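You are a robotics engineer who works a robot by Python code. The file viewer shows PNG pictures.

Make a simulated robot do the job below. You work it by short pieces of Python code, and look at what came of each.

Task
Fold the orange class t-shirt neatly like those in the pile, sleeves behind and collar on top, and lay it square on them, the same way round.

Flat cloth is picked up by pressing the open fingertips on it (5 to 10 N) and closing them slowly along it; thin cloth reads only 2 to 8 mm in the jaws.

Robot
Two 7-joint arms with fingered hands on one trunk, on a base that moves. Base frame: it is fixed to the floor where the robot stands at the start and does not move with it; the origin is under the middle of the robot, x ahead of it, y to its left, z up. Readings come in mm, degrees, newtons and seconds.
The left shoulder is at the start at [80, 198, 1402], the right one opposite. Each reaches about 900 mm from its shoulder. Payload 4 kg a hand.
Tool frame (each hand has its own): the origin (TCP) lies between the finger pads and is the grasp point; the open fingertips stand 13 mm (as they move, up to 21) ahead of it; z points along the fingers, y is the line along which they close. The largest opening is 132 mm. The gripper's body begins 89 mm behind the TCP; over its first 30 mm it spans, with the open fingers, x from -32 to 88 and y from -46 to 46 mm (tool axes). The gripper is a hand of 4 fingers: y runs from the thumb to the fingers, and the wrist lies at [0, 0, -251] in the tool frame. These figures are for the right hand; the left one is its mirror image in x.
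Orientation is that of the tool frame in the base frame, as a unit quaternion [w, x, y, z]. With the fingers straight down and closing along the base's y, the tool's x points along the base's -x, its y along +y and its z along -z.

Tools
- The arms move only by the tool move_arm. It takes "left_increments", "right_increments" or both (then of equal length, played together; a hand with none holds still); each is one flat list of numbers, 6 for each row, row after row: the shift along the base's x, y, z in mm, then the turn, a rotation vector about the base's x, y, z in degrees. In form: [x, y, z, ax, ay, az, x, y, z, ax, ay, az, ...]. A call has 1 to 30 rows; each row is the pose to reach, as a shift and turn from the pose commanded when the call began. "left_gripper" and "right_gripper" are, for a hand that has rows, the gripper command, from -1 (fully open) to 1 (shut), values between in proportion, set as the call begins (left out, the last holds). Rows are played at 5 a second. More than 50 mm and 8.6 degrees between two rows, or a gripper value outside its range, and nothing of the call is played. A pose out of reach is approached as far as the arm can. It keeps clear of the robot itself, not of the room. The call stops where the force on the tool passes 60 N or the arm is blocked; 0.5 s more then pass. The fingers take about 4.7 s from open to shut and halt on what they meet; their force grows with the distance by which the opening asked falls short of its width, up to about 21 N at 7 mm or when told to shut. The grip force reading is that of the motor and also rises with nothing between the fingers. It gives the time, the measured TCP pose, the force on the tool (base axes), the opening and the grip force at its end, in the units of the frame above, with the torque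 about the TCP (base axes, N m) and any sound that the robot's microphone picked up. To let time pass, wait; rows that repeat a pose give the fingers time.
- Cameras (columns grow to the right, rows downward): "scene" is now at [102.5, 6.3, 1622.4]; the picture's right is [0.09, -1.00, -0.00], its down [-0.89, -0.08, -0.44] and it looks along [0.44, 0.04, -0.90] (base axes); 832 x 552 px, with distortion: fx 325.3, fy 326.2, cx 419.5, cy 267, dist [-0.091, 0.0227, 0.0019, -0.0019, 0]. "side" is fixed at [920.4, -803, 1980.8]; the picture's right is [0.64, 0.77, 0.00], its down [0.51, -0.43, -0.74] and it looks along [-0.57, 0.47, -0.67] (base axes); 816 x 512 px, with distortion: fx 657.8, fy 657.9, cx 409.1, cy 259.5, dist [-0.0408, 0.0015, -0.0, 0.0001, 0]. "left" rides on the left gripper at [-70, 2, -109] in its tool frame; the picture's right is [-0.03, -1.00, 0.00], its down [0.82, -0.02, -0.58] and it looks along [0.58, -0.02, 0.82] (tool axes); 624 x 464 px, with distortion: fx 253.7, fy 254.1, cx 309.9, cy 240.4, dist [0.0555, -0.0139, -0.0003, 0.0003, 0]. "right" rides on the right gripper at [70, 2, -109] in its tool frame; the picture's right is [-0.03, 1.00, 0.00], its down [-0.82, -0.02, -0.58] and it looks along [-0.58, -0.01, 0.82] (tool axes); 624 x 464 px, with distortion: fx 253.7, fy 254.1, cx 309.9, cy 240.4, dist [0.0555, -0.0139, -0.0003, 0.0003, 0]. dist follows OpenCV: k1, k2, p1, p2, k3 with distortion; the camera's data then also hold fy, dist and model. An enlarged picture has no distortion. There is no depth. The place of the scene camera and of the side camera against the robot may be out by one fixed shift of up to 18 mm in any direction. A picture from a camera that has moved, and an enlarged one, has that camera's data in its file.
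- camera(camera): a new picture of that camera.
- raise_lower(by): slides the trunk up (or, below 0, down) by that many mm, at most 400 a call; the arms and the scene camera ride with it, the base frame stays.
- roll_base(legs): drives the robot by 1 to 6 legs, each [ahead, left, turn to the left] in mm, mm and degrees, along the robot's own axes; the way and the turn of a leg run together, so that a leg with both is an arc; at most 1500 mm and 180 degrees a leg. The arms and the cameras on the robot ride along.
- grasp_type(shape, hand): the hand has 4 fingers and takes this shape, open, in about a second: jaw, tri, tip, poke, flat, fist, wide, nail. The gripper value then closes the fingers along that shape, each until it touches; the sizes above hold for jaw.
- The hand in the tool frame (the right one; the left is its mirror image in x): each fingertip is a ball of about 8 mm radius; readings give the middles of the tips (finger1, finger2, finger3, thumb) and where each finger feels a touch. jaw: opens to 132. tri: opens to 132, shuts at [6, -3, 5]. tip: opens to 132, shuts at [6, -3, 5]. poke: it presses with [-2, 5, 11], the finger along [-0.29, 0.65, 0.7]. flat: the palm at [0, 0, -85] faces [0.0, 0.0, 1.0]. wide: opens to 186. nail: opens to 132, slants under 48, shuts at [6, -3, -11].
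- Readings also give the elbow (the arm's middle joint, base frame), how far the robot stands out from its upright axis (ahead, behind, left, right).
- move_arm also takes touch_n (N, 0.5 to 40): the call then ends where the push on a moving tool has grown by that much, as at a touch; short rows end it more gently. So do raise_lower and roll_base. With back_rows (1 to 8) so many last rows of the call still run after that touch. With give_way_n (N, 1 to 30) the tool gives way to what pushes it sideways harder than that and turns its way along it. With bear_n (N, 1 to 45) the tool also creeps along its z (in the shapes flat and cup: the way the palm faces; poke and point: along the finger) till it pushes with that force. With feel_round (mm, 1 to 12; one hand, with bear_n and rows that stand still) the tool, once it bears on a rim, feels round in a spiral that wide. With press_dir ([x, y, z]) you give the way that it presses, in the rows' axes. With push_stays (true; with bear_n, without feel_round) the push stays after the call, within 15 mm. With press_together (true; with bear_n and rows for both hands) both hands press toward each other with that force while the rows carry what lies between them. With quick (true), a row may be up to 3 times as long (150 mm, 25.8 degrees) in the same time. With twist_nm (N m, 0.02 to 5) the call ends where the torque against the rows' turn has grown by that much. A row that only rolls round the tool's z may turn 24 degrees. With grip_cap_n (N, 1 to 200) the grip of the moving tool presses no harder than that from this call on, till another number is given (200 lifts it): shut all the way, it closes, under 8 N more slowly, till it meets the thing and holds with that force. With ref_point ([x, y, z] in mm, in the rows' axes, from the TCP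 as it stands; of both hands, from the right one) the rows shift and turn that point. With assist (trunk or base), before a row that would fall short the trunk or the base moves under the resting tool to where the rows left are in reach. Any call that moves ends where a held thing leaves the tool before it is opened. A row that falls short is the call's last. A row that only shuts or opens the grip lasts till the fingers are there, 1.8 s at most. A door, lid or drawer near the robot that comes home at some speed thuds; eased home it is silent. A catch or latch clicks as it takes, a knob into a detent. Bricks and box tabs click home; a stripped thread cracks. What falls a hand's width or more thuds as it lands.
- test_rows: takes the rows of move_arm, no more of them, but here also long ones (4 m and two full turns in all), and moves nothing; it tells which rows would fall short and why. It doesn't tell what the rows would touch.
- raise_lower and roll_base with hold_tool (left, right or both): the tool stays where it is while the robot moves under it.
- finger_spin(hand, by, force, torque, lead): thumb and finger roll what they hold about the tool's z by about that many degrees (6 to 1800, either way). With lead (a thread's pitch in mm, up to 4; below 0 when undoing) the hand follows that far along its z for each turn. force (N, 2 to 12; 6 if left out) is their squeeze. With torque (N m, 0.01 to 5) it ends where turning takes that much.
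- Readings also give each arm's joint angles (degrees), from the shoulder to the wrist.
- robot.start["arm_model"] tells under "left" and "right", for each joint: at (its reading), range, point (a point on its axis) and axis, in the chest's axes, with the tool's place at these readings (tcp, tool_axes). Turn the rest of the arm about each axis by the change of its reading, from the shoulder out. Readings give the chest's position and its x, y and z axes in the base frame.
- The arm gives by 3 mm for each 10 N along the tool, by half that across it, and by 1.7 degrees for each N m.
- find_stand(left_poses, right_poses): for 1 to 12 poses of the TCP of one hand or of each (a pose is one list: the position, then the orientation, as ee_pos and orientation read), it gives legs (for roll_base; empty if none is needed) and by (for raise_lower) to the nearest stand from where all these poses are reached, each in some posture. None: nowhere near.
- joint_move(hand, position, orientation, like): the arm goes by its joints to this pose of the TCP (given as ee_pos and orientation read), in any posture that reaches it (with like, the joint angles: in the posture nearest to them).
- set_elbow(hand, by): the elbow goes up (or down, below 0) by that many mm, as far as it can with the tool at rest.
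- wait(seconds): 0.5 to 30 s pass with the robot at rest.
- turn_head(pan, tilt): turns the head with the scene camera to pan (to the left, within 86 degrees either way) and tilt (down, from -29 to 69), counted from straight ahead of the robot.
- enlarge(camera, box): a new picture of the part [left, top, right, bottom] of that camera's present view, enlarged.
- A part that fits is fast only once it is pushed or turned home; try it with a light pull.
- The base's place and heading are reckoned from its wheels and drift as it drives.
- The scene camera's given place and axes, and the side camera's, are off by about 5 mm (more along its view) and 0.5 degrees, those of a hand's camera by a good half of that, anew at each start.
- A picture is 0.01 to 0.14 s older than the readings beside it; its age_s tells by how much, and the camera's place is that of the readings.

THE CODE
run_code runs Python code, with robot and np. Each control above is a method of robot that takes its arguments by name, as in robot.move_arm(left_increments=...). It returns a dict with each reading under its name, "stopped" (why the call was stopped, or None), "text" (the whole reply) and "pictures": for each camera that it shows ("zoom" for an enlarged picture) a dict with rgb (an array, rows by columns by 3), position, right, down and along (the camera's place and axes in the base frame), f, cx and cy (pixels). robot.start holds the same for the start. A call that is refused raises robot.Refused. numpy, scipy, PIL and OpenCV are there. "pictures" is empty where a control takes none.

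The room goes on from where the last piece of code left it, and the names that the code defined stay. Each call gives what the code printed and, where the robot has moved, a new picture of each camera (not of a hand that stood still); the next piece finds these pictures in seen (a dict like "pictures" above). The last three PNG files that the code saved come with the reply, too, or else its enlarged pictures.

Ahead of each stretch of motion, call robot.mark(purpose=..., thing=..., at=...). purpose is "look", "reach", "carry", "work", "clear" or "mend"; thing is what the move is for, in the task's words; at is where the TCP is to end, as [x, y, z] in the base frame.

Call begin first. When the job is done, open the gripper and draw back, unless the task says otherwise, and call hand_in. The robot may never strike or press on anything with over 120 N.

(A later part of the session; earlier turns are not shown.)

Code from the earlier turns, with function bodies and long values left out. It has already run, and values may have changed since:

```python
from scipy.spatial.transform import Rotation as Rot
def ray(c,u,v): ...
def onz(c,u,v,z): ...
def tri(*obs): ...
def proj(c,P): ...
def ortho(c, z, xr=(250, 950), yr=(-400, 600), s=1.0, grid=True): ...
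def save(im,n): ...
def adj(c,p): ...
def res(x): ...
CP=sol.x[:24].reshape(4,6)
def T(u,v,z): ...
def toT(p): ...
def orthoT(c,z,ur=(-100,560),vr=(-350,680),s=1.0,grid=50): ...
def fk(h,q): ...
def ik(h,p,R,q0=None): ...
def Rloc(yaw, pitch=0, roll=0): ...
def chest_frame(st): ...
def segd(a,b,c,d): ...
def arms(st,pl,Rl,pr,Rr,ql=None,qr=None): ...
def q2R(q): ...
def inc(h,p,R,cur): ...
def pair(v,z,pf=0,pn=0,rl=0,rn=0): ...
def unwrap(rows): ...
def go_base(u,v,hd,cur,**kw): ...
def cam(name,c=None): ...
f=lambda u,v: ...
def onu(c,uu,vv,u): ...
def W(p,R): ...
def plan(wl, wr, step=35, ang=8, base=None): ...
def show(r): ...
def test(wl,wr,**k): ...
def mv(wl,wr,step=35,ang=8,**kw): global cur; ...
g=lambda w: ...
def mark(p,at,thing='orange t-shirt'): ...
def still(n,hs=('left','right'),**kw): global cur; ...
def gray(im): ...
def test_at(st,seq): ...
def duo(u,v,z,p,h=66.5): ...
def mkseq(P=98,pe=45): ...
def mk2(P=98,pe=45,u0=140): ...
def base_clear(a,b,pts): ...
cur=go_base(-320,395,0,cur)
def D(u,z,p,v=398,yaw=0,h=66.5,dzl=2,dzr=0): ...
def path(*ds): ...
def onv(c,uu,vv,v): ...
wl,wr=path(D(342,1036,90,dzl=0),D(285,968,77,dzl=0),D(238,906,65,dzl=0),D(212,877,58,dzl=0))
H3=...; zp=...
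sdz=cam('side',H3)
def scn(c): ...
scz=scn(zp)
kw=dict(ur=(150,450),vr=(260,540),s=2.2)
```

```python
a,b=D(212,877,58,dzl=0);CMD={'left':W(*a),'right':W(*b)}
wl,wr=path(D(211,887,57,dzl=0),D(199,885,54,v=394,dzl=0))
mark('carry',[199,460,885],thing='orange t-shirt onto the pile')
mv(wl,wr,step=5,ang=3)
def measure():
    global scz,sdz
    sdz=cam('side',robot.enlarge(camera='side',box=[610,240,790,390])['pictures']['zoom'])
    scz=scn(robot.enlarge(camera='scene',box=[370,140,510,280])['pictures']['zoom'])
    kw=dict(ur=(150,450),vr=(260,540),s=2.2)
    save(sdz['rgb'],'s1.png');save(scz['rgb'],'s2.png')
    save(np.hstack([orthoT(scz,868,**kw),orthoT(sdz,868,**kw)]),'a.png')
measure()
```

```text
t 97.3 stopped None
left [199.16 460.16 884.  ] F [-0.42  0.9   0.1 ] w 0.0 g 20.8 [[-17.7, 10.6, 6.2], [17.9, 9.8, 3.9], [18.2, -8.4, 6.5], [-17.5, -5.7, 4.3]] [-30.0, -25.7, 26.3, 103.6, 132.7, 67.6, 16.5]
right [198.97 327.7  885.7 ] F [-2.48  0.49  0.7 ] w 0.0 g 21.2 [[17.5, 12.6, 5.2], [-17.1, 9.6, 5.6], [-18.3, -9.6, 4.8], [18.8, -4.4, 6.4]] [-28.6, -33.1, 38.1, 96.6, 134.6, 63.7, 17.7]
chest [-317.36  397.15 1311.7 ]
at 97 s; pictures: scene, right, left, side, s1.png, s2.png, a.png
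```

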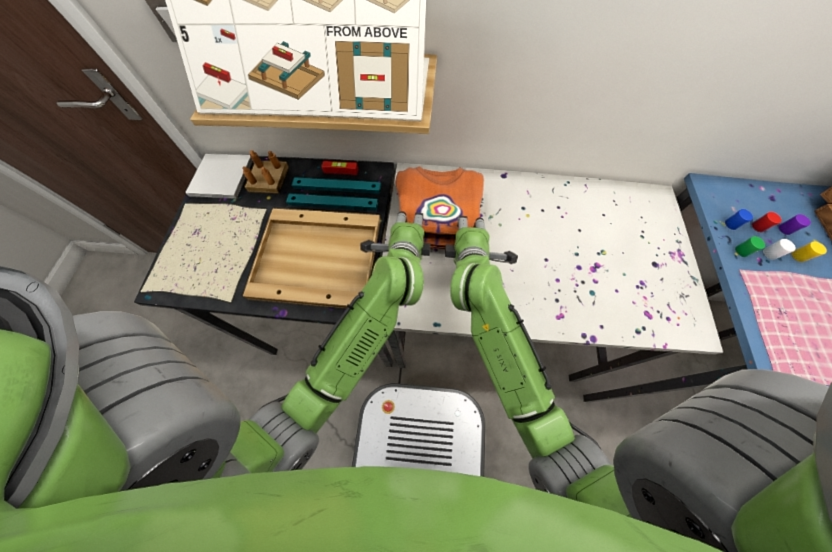

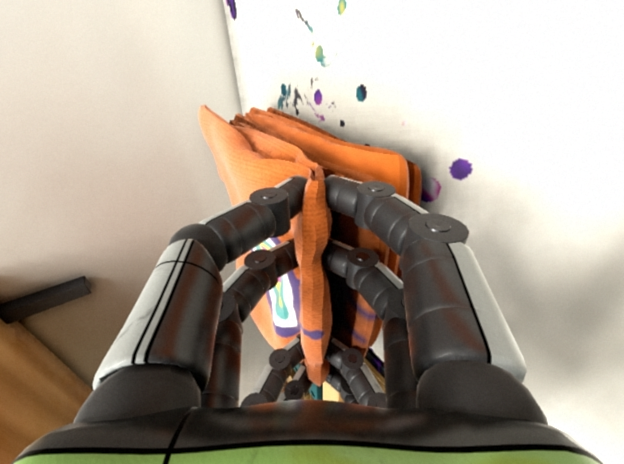

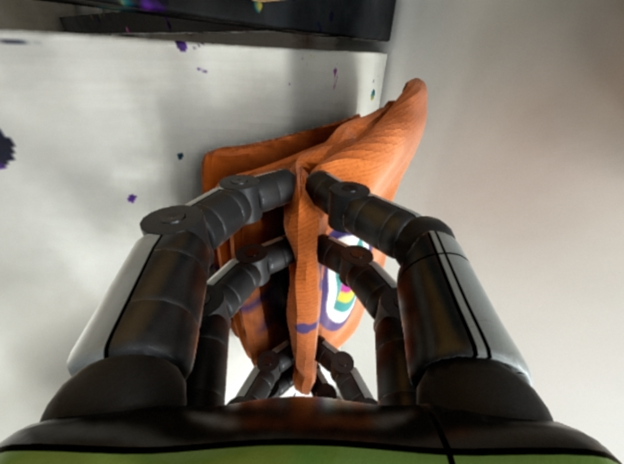

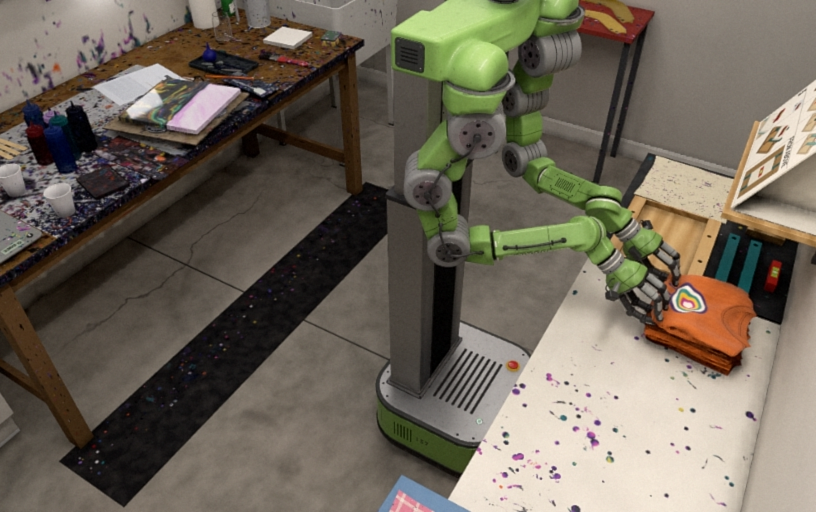

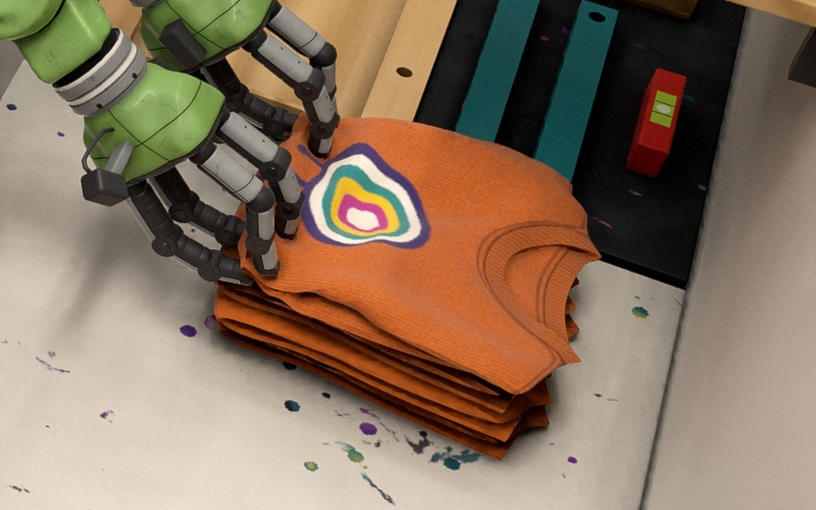

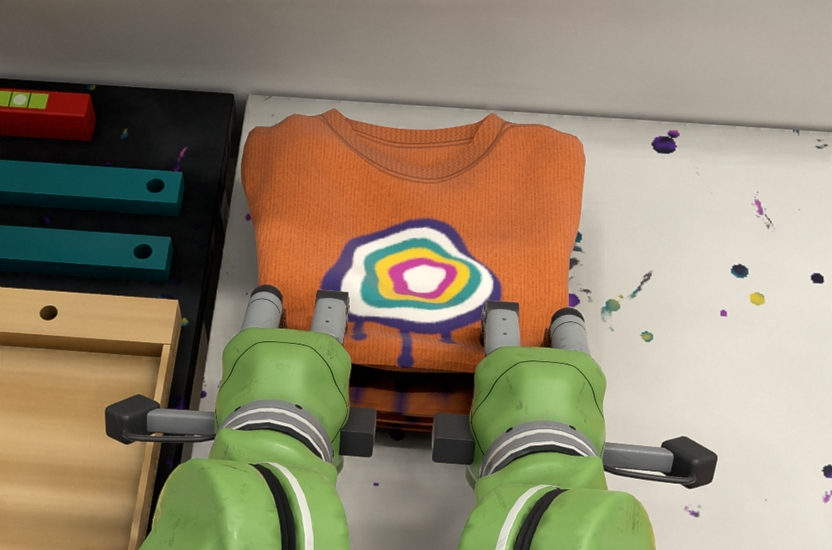

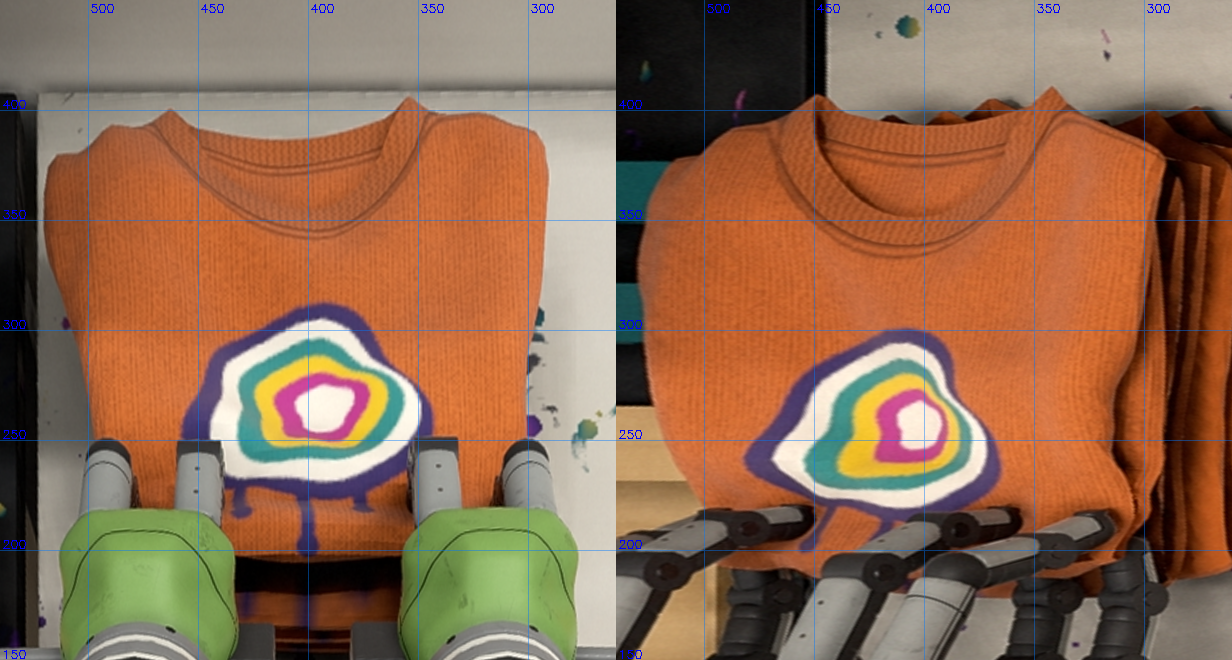

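```python
mark('clear',[140,460,915])
wl,wr=path(D(197,888,54,v=394,dzl=0),D(184,891,54,v=394,dzl=0))
mv(wl,wr,step=[1.3,3],left_gripper=g(34),right_gripper=g(34))
wl,wr=path(D(160,895,55,v=394,dzl=0),D(140,915,56,v=396,dzl=0,h=85))
mv(wl,wr,step=[10,18])
measure()
```

```text
t 99.4 stopped None
left [184.38 459.94 890.7 ] F [-0.77  1.67  1.3 ] w 35.1 g 0.1 [[-17.8, 25.9, 5.7], [18.3, 24.9, 5.3], [18.1, -25.1, 4.9], [-18.2, -25.1, 5.0]] [-31.7, -28.2, 26.9, 106.3, 131.1, 69.5, 17.0]
right [184.43 327.29 891.1 ] F [-1.15 -0.22 -1.1 ] w 35.5 g 0.0 [[17.9, 26.2, 5.4], [-17.9, 28.1, 5.8], [-17.6, -24.8, 5.1], [18.6, -24.6, 4.9]] [-30.1, -35.7, 38.6, 99.2, 133.2, 65.2, 18.5]
chest [-317.3   397.02 1311.6 ] 
t 101.0 stopped None
left [139.44 481.15 914.6 ] F [-0.59 -0.74  0.2 ] w 35.1 g 0.0 [[-17.8, 25.9, 5.7], [18.3, 24.9, 5.3], [18.1, -25.1, 4.9], [-18.2, -25.1, 5.0]] [-33.6, -38.2, 27.4, 116.6, 128.8, 69.6, 19.0]
right [139.91 311.37 915.6 ] F [-0.84 -0.54 -1.3 ] w 35.5 g 0.0 [[18.7, 25.3, 5.2], [-18.3, 25.0, 4.8], [-17.6, -24.8, 5.1], [18.6, -24.6, 4.9]] [-33.3, -45.4, 38.9, 109.4, 129.1, 66.1, 21.6]
chest [-317.71  397.06 1311.6 ]
at 101 s; pictures: scene, right, left, side, s1.png, s2.png, a.png
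```

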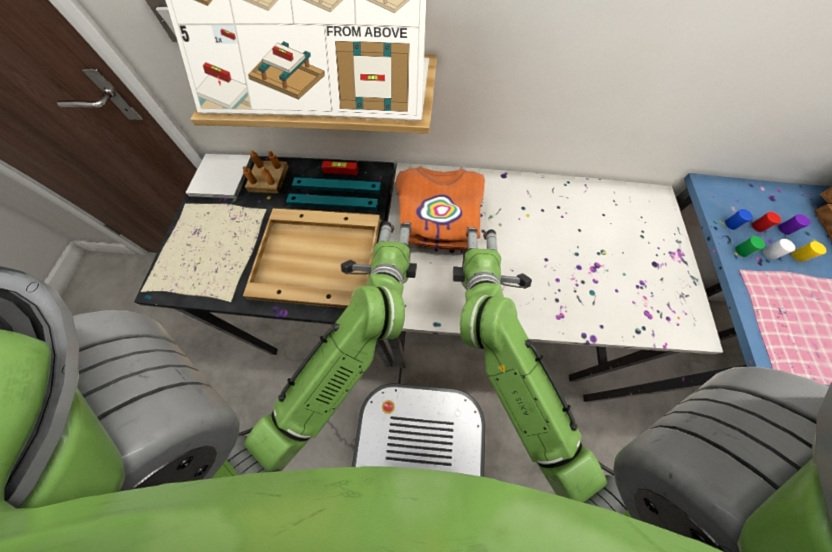

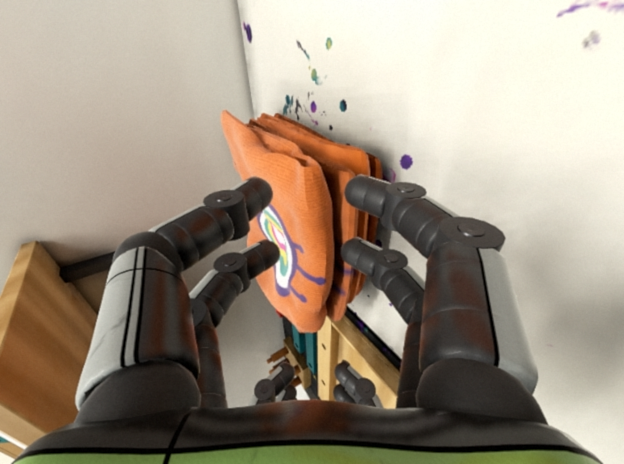

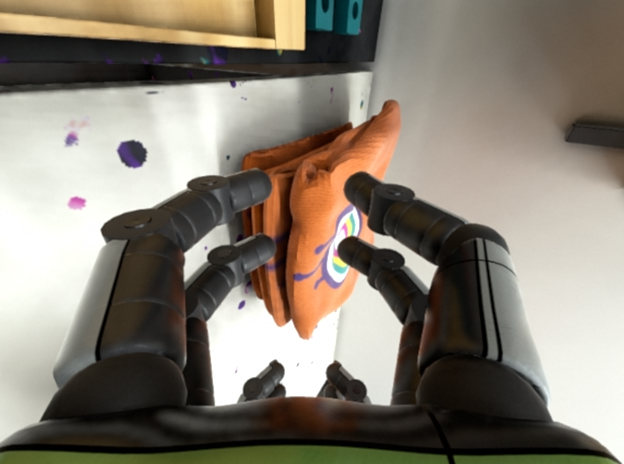

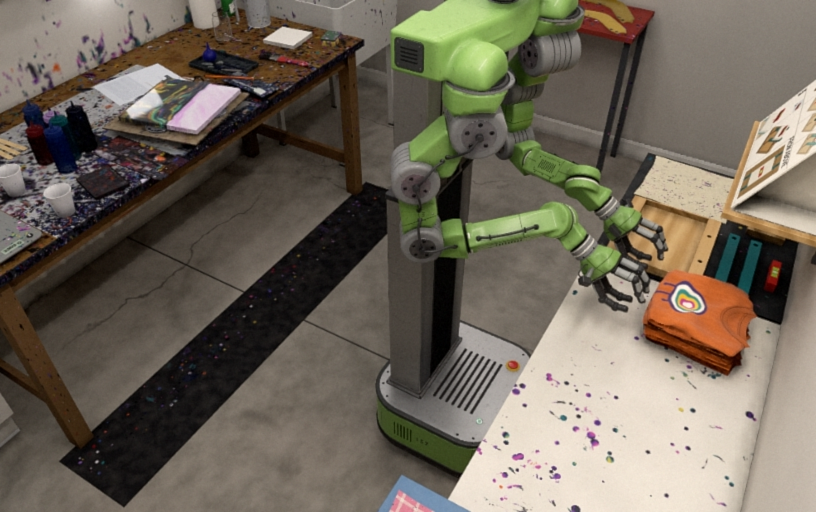

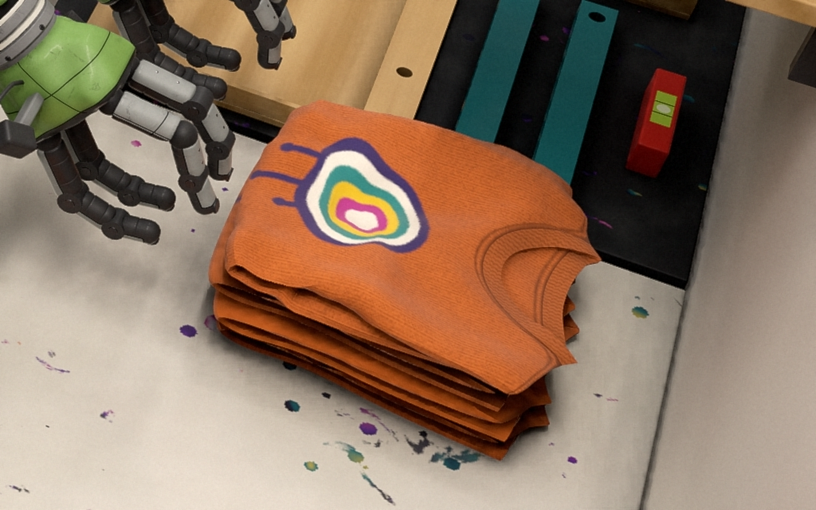

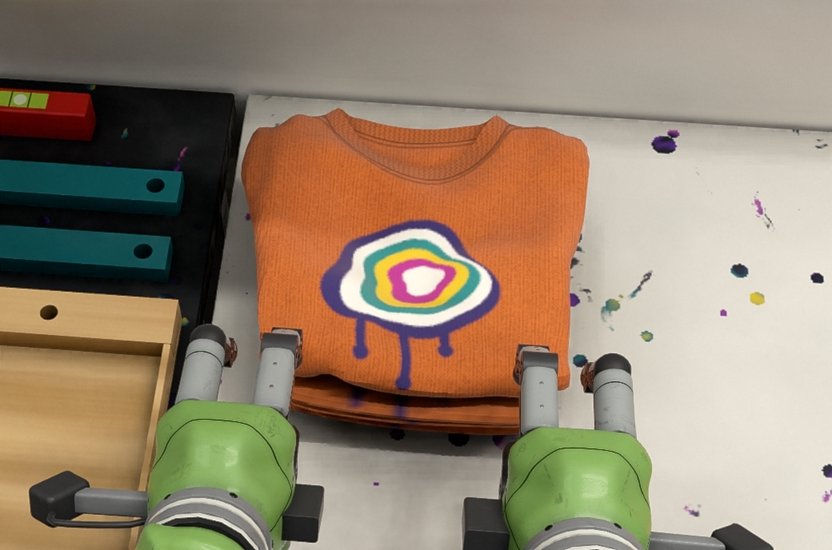

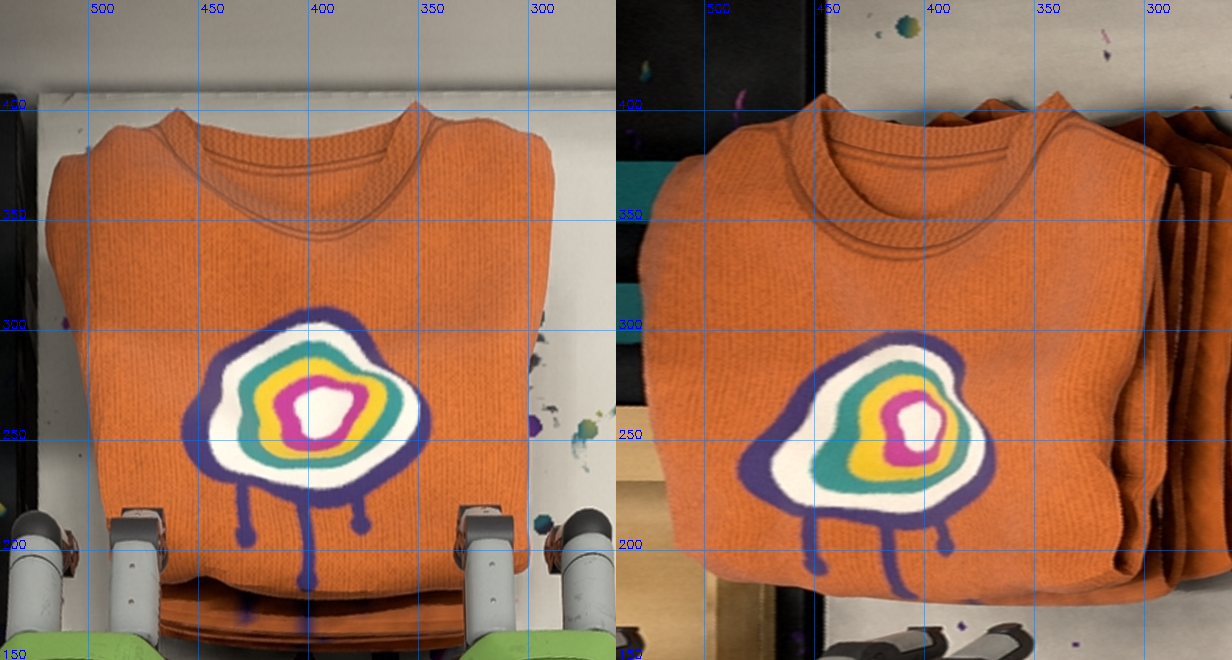

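```python
HL=robot.enlarge(camera='left',box=[270,80,430,200])['pictures']['zoom']
HR=robot.enlarge(camera='right',box=[200,90,360,210])['pictures']['zoom']
for nm,obs in[('corner L',[(scz,256,130),(seen['left'],394,100)]),('corner R',[(scz,585,142),(seen['right'],224,110),(sdz,517,394)]),('print',[(scz,424,281),(sdz,362,219)]),('neck',[(scz,424,180),(sdz,480,272)])]:
    p,e=tri(*obs);print(nm,toT(p),e)
def P2(u,z,p,vl,vr,yw): 
    return ([u,vl,z],Rot.from_euler('z',-yw,degrees=True).as_matrix()@Rloc(180,p)),([u,vr,z],Rot.from_euler('z',yw,degrees=True).as_matrix()@Rloc(180,p))
for p,yw in[(58,6),(58,0),(50,6),(45,6)]:
    wl,wr=path(P2(240,930,p,550,255,yw/2),P2(366,900,p,558,250,yw),P2(366,884,p,556,252,yw),P2(366,884,p,512,292,yw))
    print(p,yw);test(wl,wr,step=30)
```

```text
corner L [377.55 513.39 866.47] [0.3, 0.3]
corner R [380.74 290.15 871.57] [1.9, 0.7, 2.3]
print [256.5  392.42 876.25] [0.1, 0.1]
neck [340.56 395.68 867.09] [3.3, 3.3]
58 6
13 rows: left hand would fall short: row 9, 10, 11 (row 9: joint 3, 5 at its end (1 is at the shoulder); short by 10.0 mm and 1.0 degrees; another posture of the arm reaches the last pose; with assist the robot looks for a place from which the rows are in reach)
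right hand would fall short: row 10, 11 (row 10: joint 3, 5 at its end (1 is at the shoulder); short by 10.0 mm and 1.0 degrees; another posture of the arm reaches the last pose; with assist the robot looks for a place from which the rows are in reach)
58 0
13 rows: every row is in reach
50 6
13 rows: every row is in reach
45 6
13 rows: every row is in reach
at 101 s; pictures: scene, side, 156_zoom.png, 157_zoom.png
```

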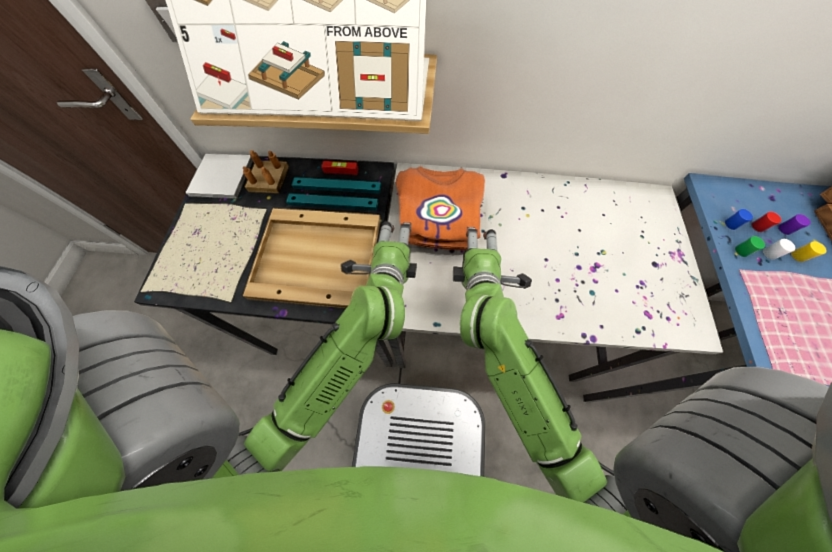

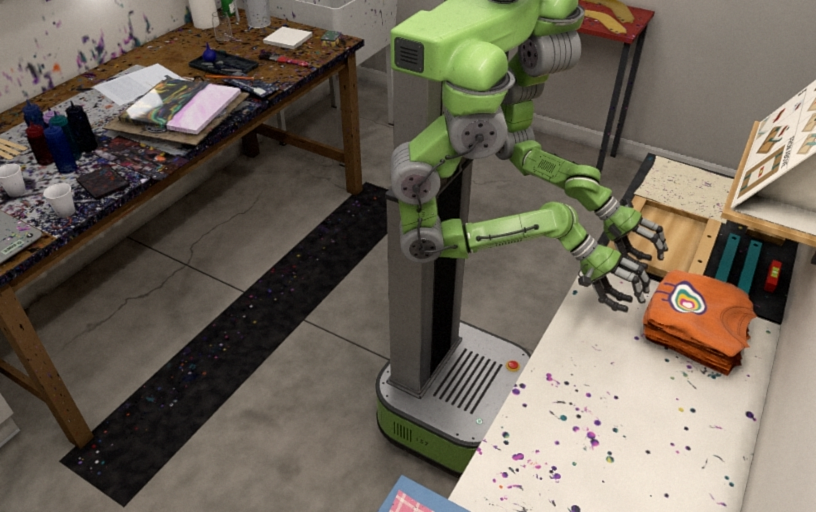

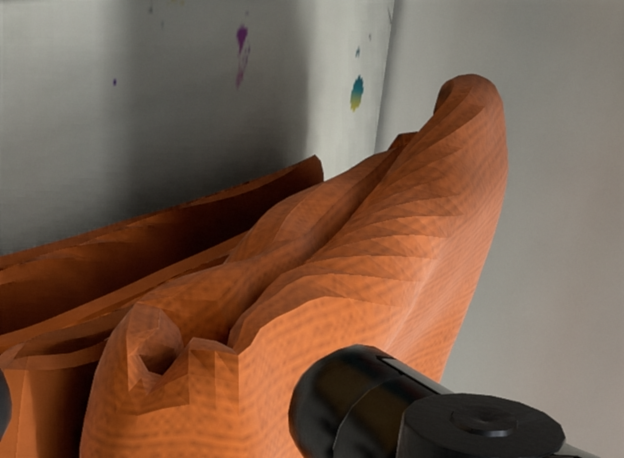

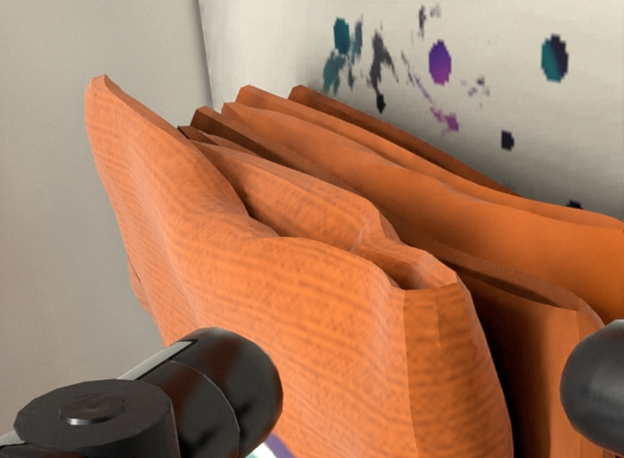

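```python
PT,YW=55,3
wl,wr=path(P2(215,925,56,545,258,1),P2(330,900,PT,558,250,YW),P2(366,882,PT,556,252,YW))
wl2,wr2=path(P2(366,883,PT,512,292,YW))
if test(wl+wl2,wr+wr2,step=25):
    mark('mend',[366,556,882],thing='orange t-shirt: flared shoulders')
    mv(wl,wr,step=[25,25,14],left_gripper=g(4),right_gripper=g(4))
    measure()
```

```text
13 rows: every row is in reach
t 104.0 stopped None
left [366.72 556.05 881.  ] F [-1.03  0.38 -0.6 ] w 4.3 g 0.1 [[-18.1, 9.8, 5.0], [17.7, 11.2, 5.4], [17.6, -10.2, 4.9], [-18.3, -10.4, 5.2]] [-4.0, -0.6, 21.8, 81.3, 164.0, 55.6, -13.3]
right [366.98 251.47 882.  ] F [-3.3  -0.28 -1.5 ] w 2.7 g 0.1 [[19.0, 9.9, 4.8], [-17.6, 9.9, 4.8], [-18.8, -10.4, 4.4], [18.8, -9.8, 5.5]] [-6.0, -7.6, 37.2, 69.7, 162.8, 51.3, -8.9]
chest [-315.02  397.14 1308.  ]
at 104 s; pictures: scene, right, left, side, s1.png, s2.png, a.png
```

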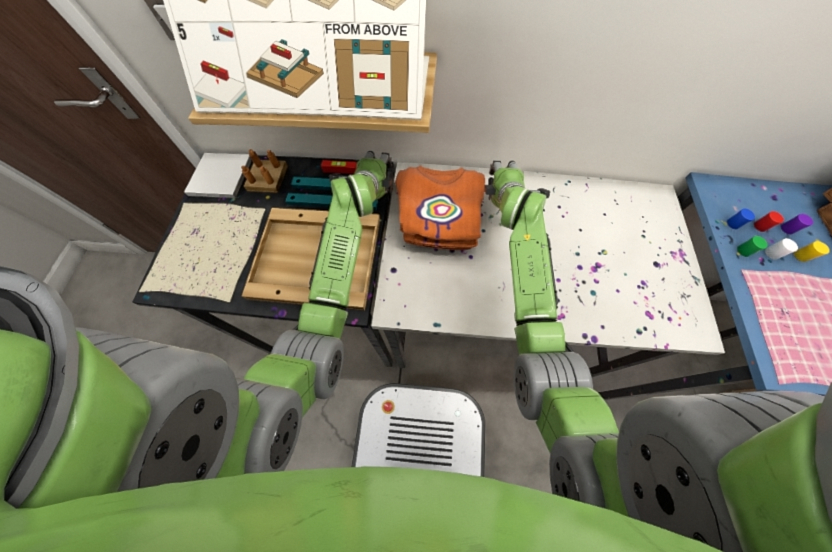

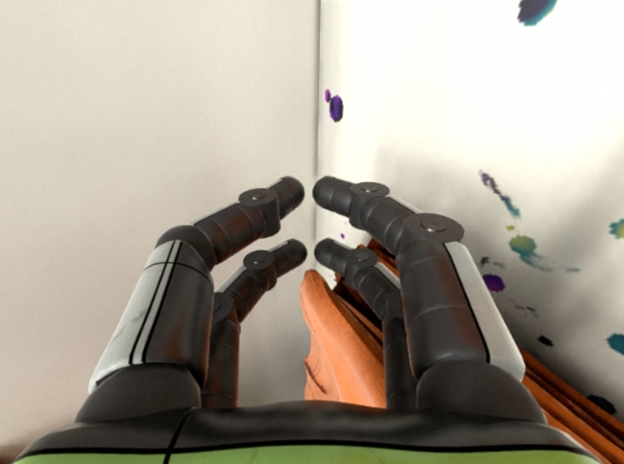

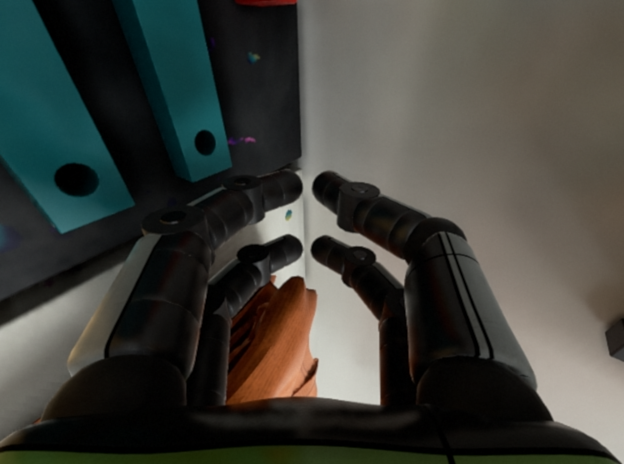

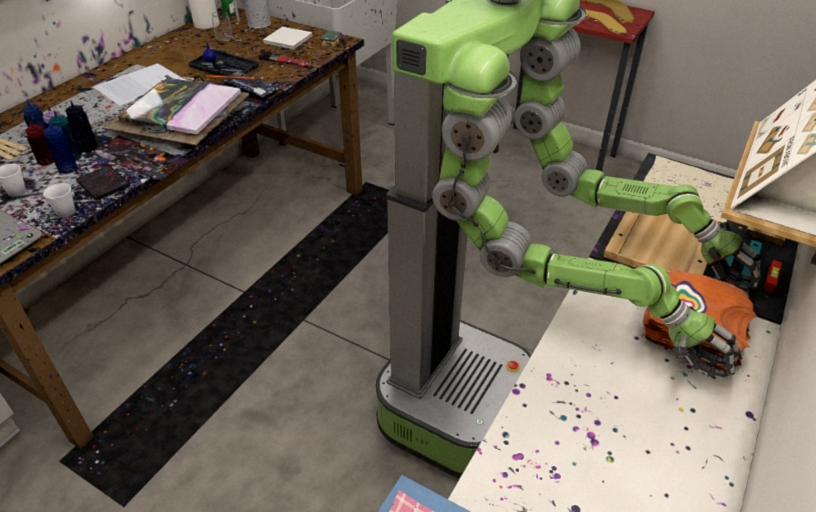

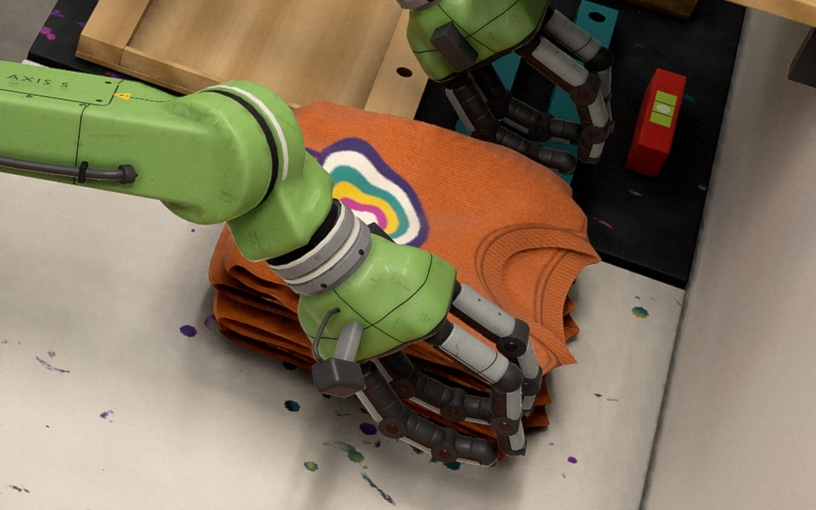

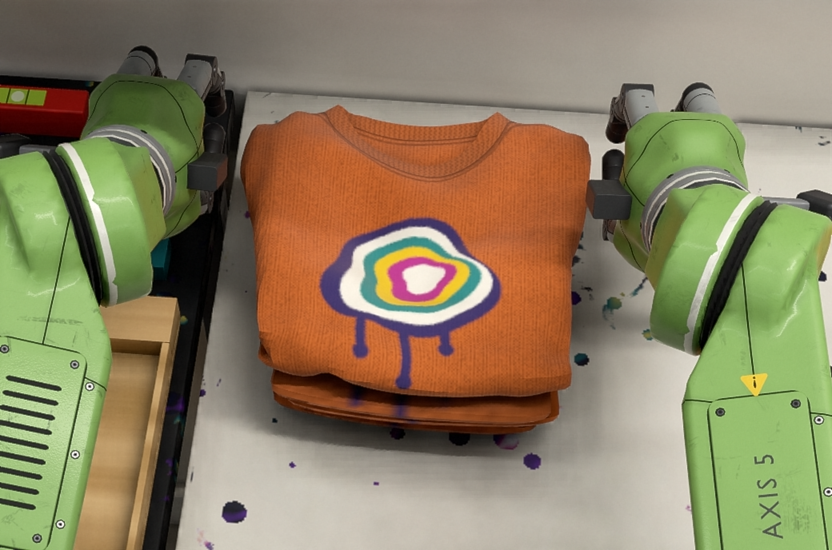

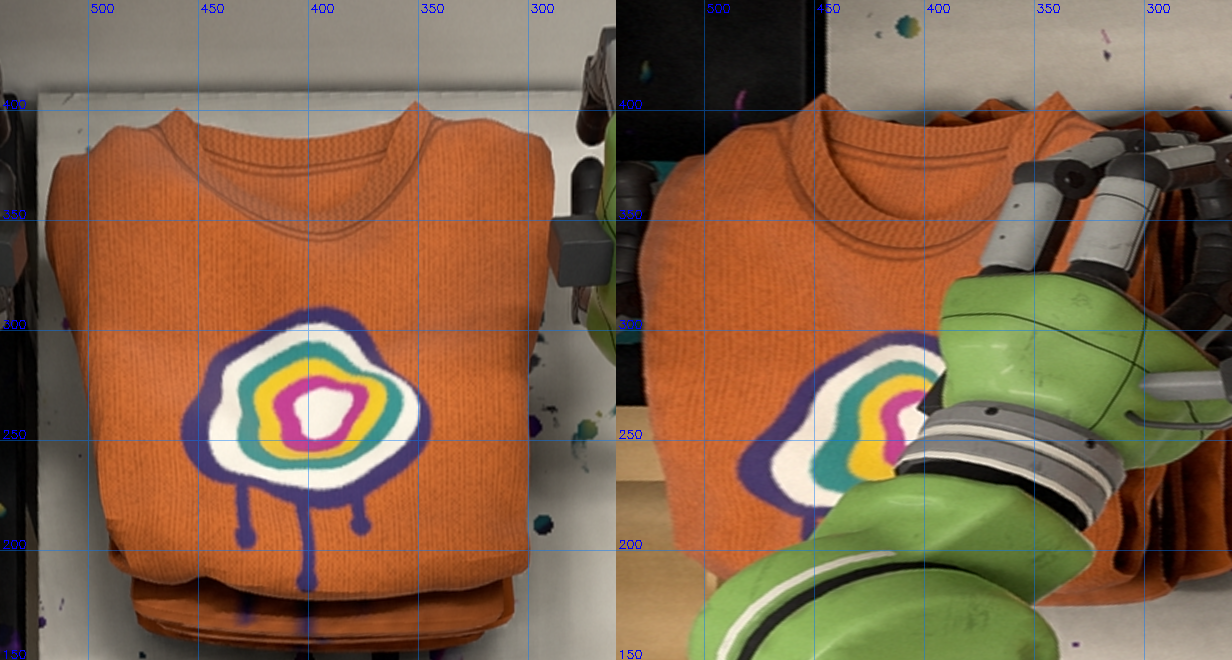

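```python
wl,wr=path(P2(366,882.5,PT,512,289,YW))
mark('mend',[366,512,883],thing='orange t-shirt: flared shoulders')
mv(wl,wr,step=4.5,touch_n=10)
measure()
```

```text
t 106.9 stopped stopped in row 10 (left hand): the force on the tool changed by as much as was asked; the commanded pose now lies on the row's line, as far along as the tool got
left [366.52 515.21 881.7 ] F [-1.41  4.57 -0.7 ] w 3.9 g 0.0 [[-18.1, 9.8, 5.0], [17.7, 11.2, 5.4], [17.6, -10.2, 4.9], [-18.3, -10.4, 5.2]] [-9.8, 0.5, 21.5, 80.3, 157.6, 55.9, -6.0]
right [366.76 285.65 882.3 ] F [-1.43 -1.29  0.9 ] w 2.7 g 0.0 [[19.0, 9.9, 4.8], [-18.2, 9.2, 4.9], [-18.8, -10.4, 4.4], [18.8, -9.8, 5.5]] [-10.8, -6.4, 36.6, 68.8, 157.3, 51.9, -2.8]
chest [-315.59  397.35 1308.  ]
at 107 s; pictures: scene, right, left, side, s1.png, s2.png, a.png
```

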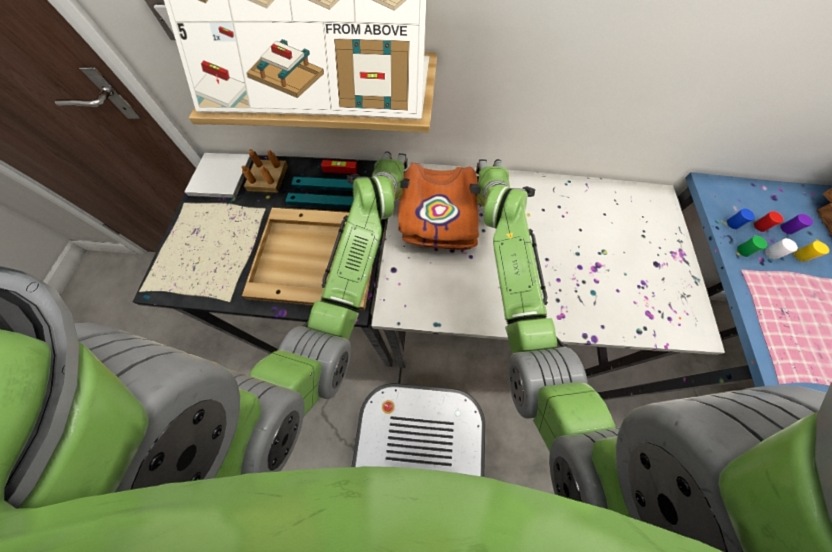

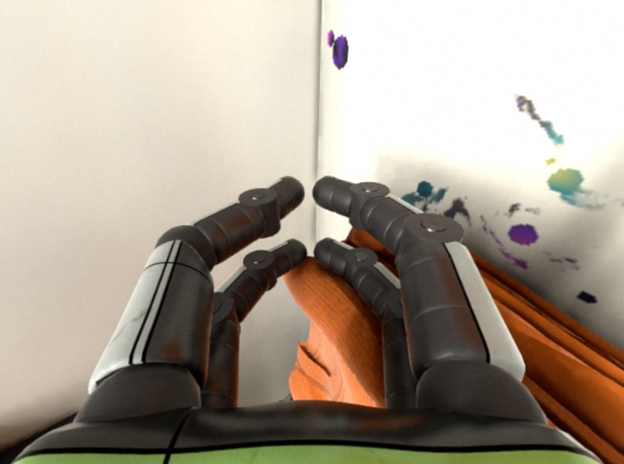

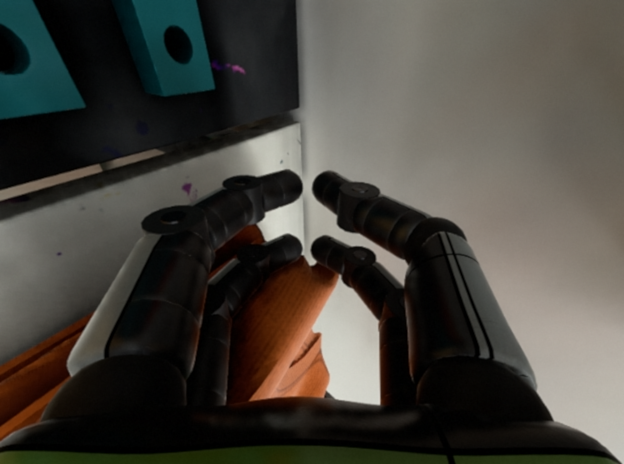

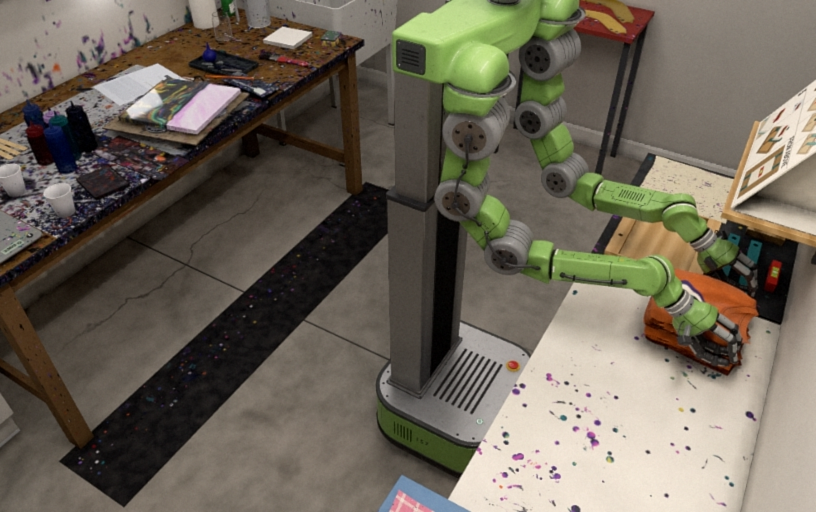

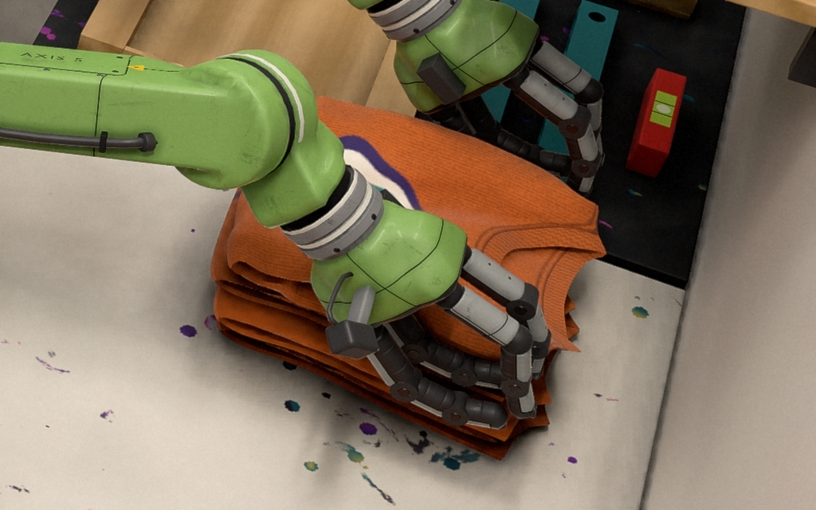

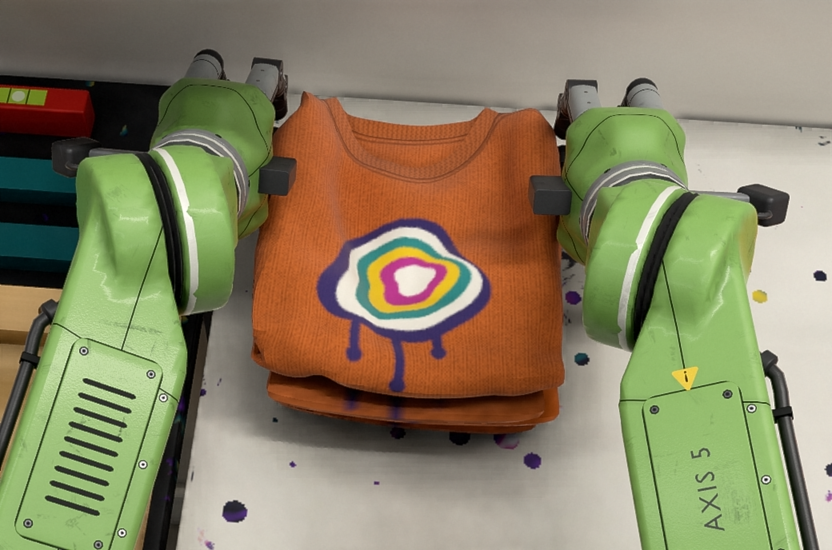

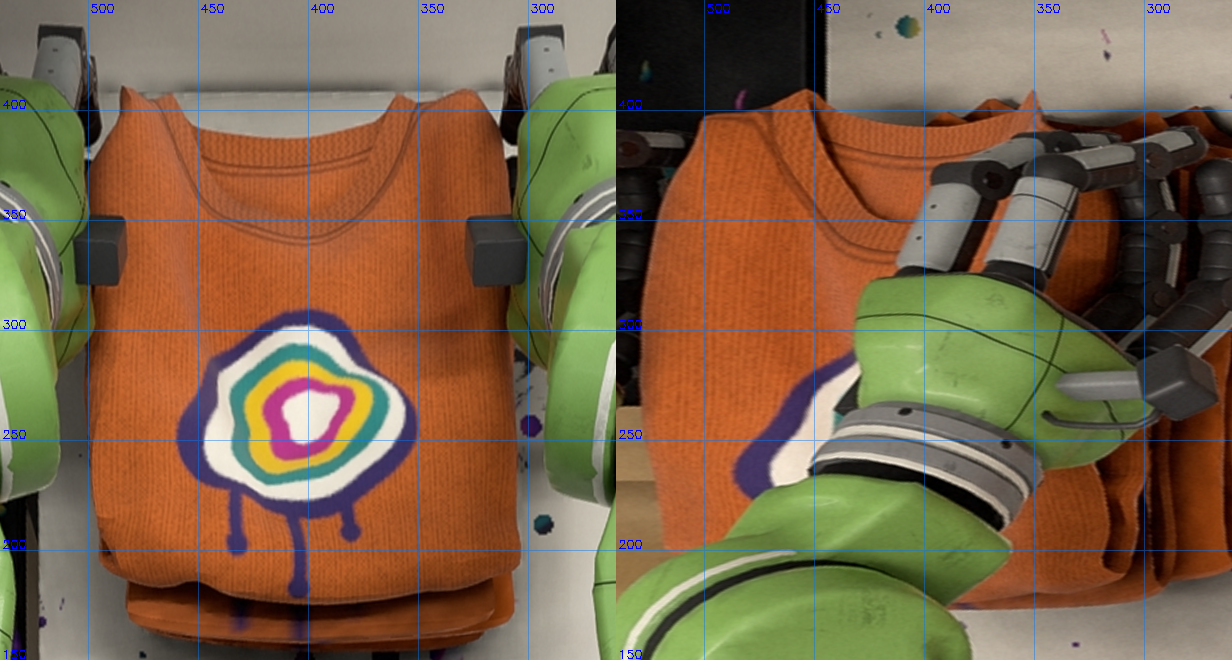

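```python
mark('clear',[360,558,886])
wl,wr=path(P2(366,883,PT,530,272,YW),P2(360,886,PT,556,248,YW-1))
mv(wl,wr,step=[5,10])
measure()
```

```text
t 108.8 stopped None
left [359.81 555.5  885.3 ] F [-0.93  0.66  0.1 ] w 4.3 g 0.1 [[-18.1, 9.8, 5.0], [17.3, 9.1, 5.0], [17.6, -10.2, 4.9], [-18.3, -10.4, 5.2]] [-4.6, -2.1, 22.5, 82.9, 162.2, 56.3, -11.7]
right [360.24 248.2  886.2 ] F [-2.    3.83 -1.  ] w 2.7 g 0.1 [[19.0, 9.9, 4.8], [-18.1, 10.2, 5.3], [-18.8, -10.4, 4.4], [18.8, -9.8, 5.5]] [-6.1, -9.0, 37.9, 71.4, 161.5, 52.8, -8.5]
chest [-315.43  397.18 1308.  ]
at 109 s; pictures: scene, right, left, side, s1.png, s2.png, a.png
```

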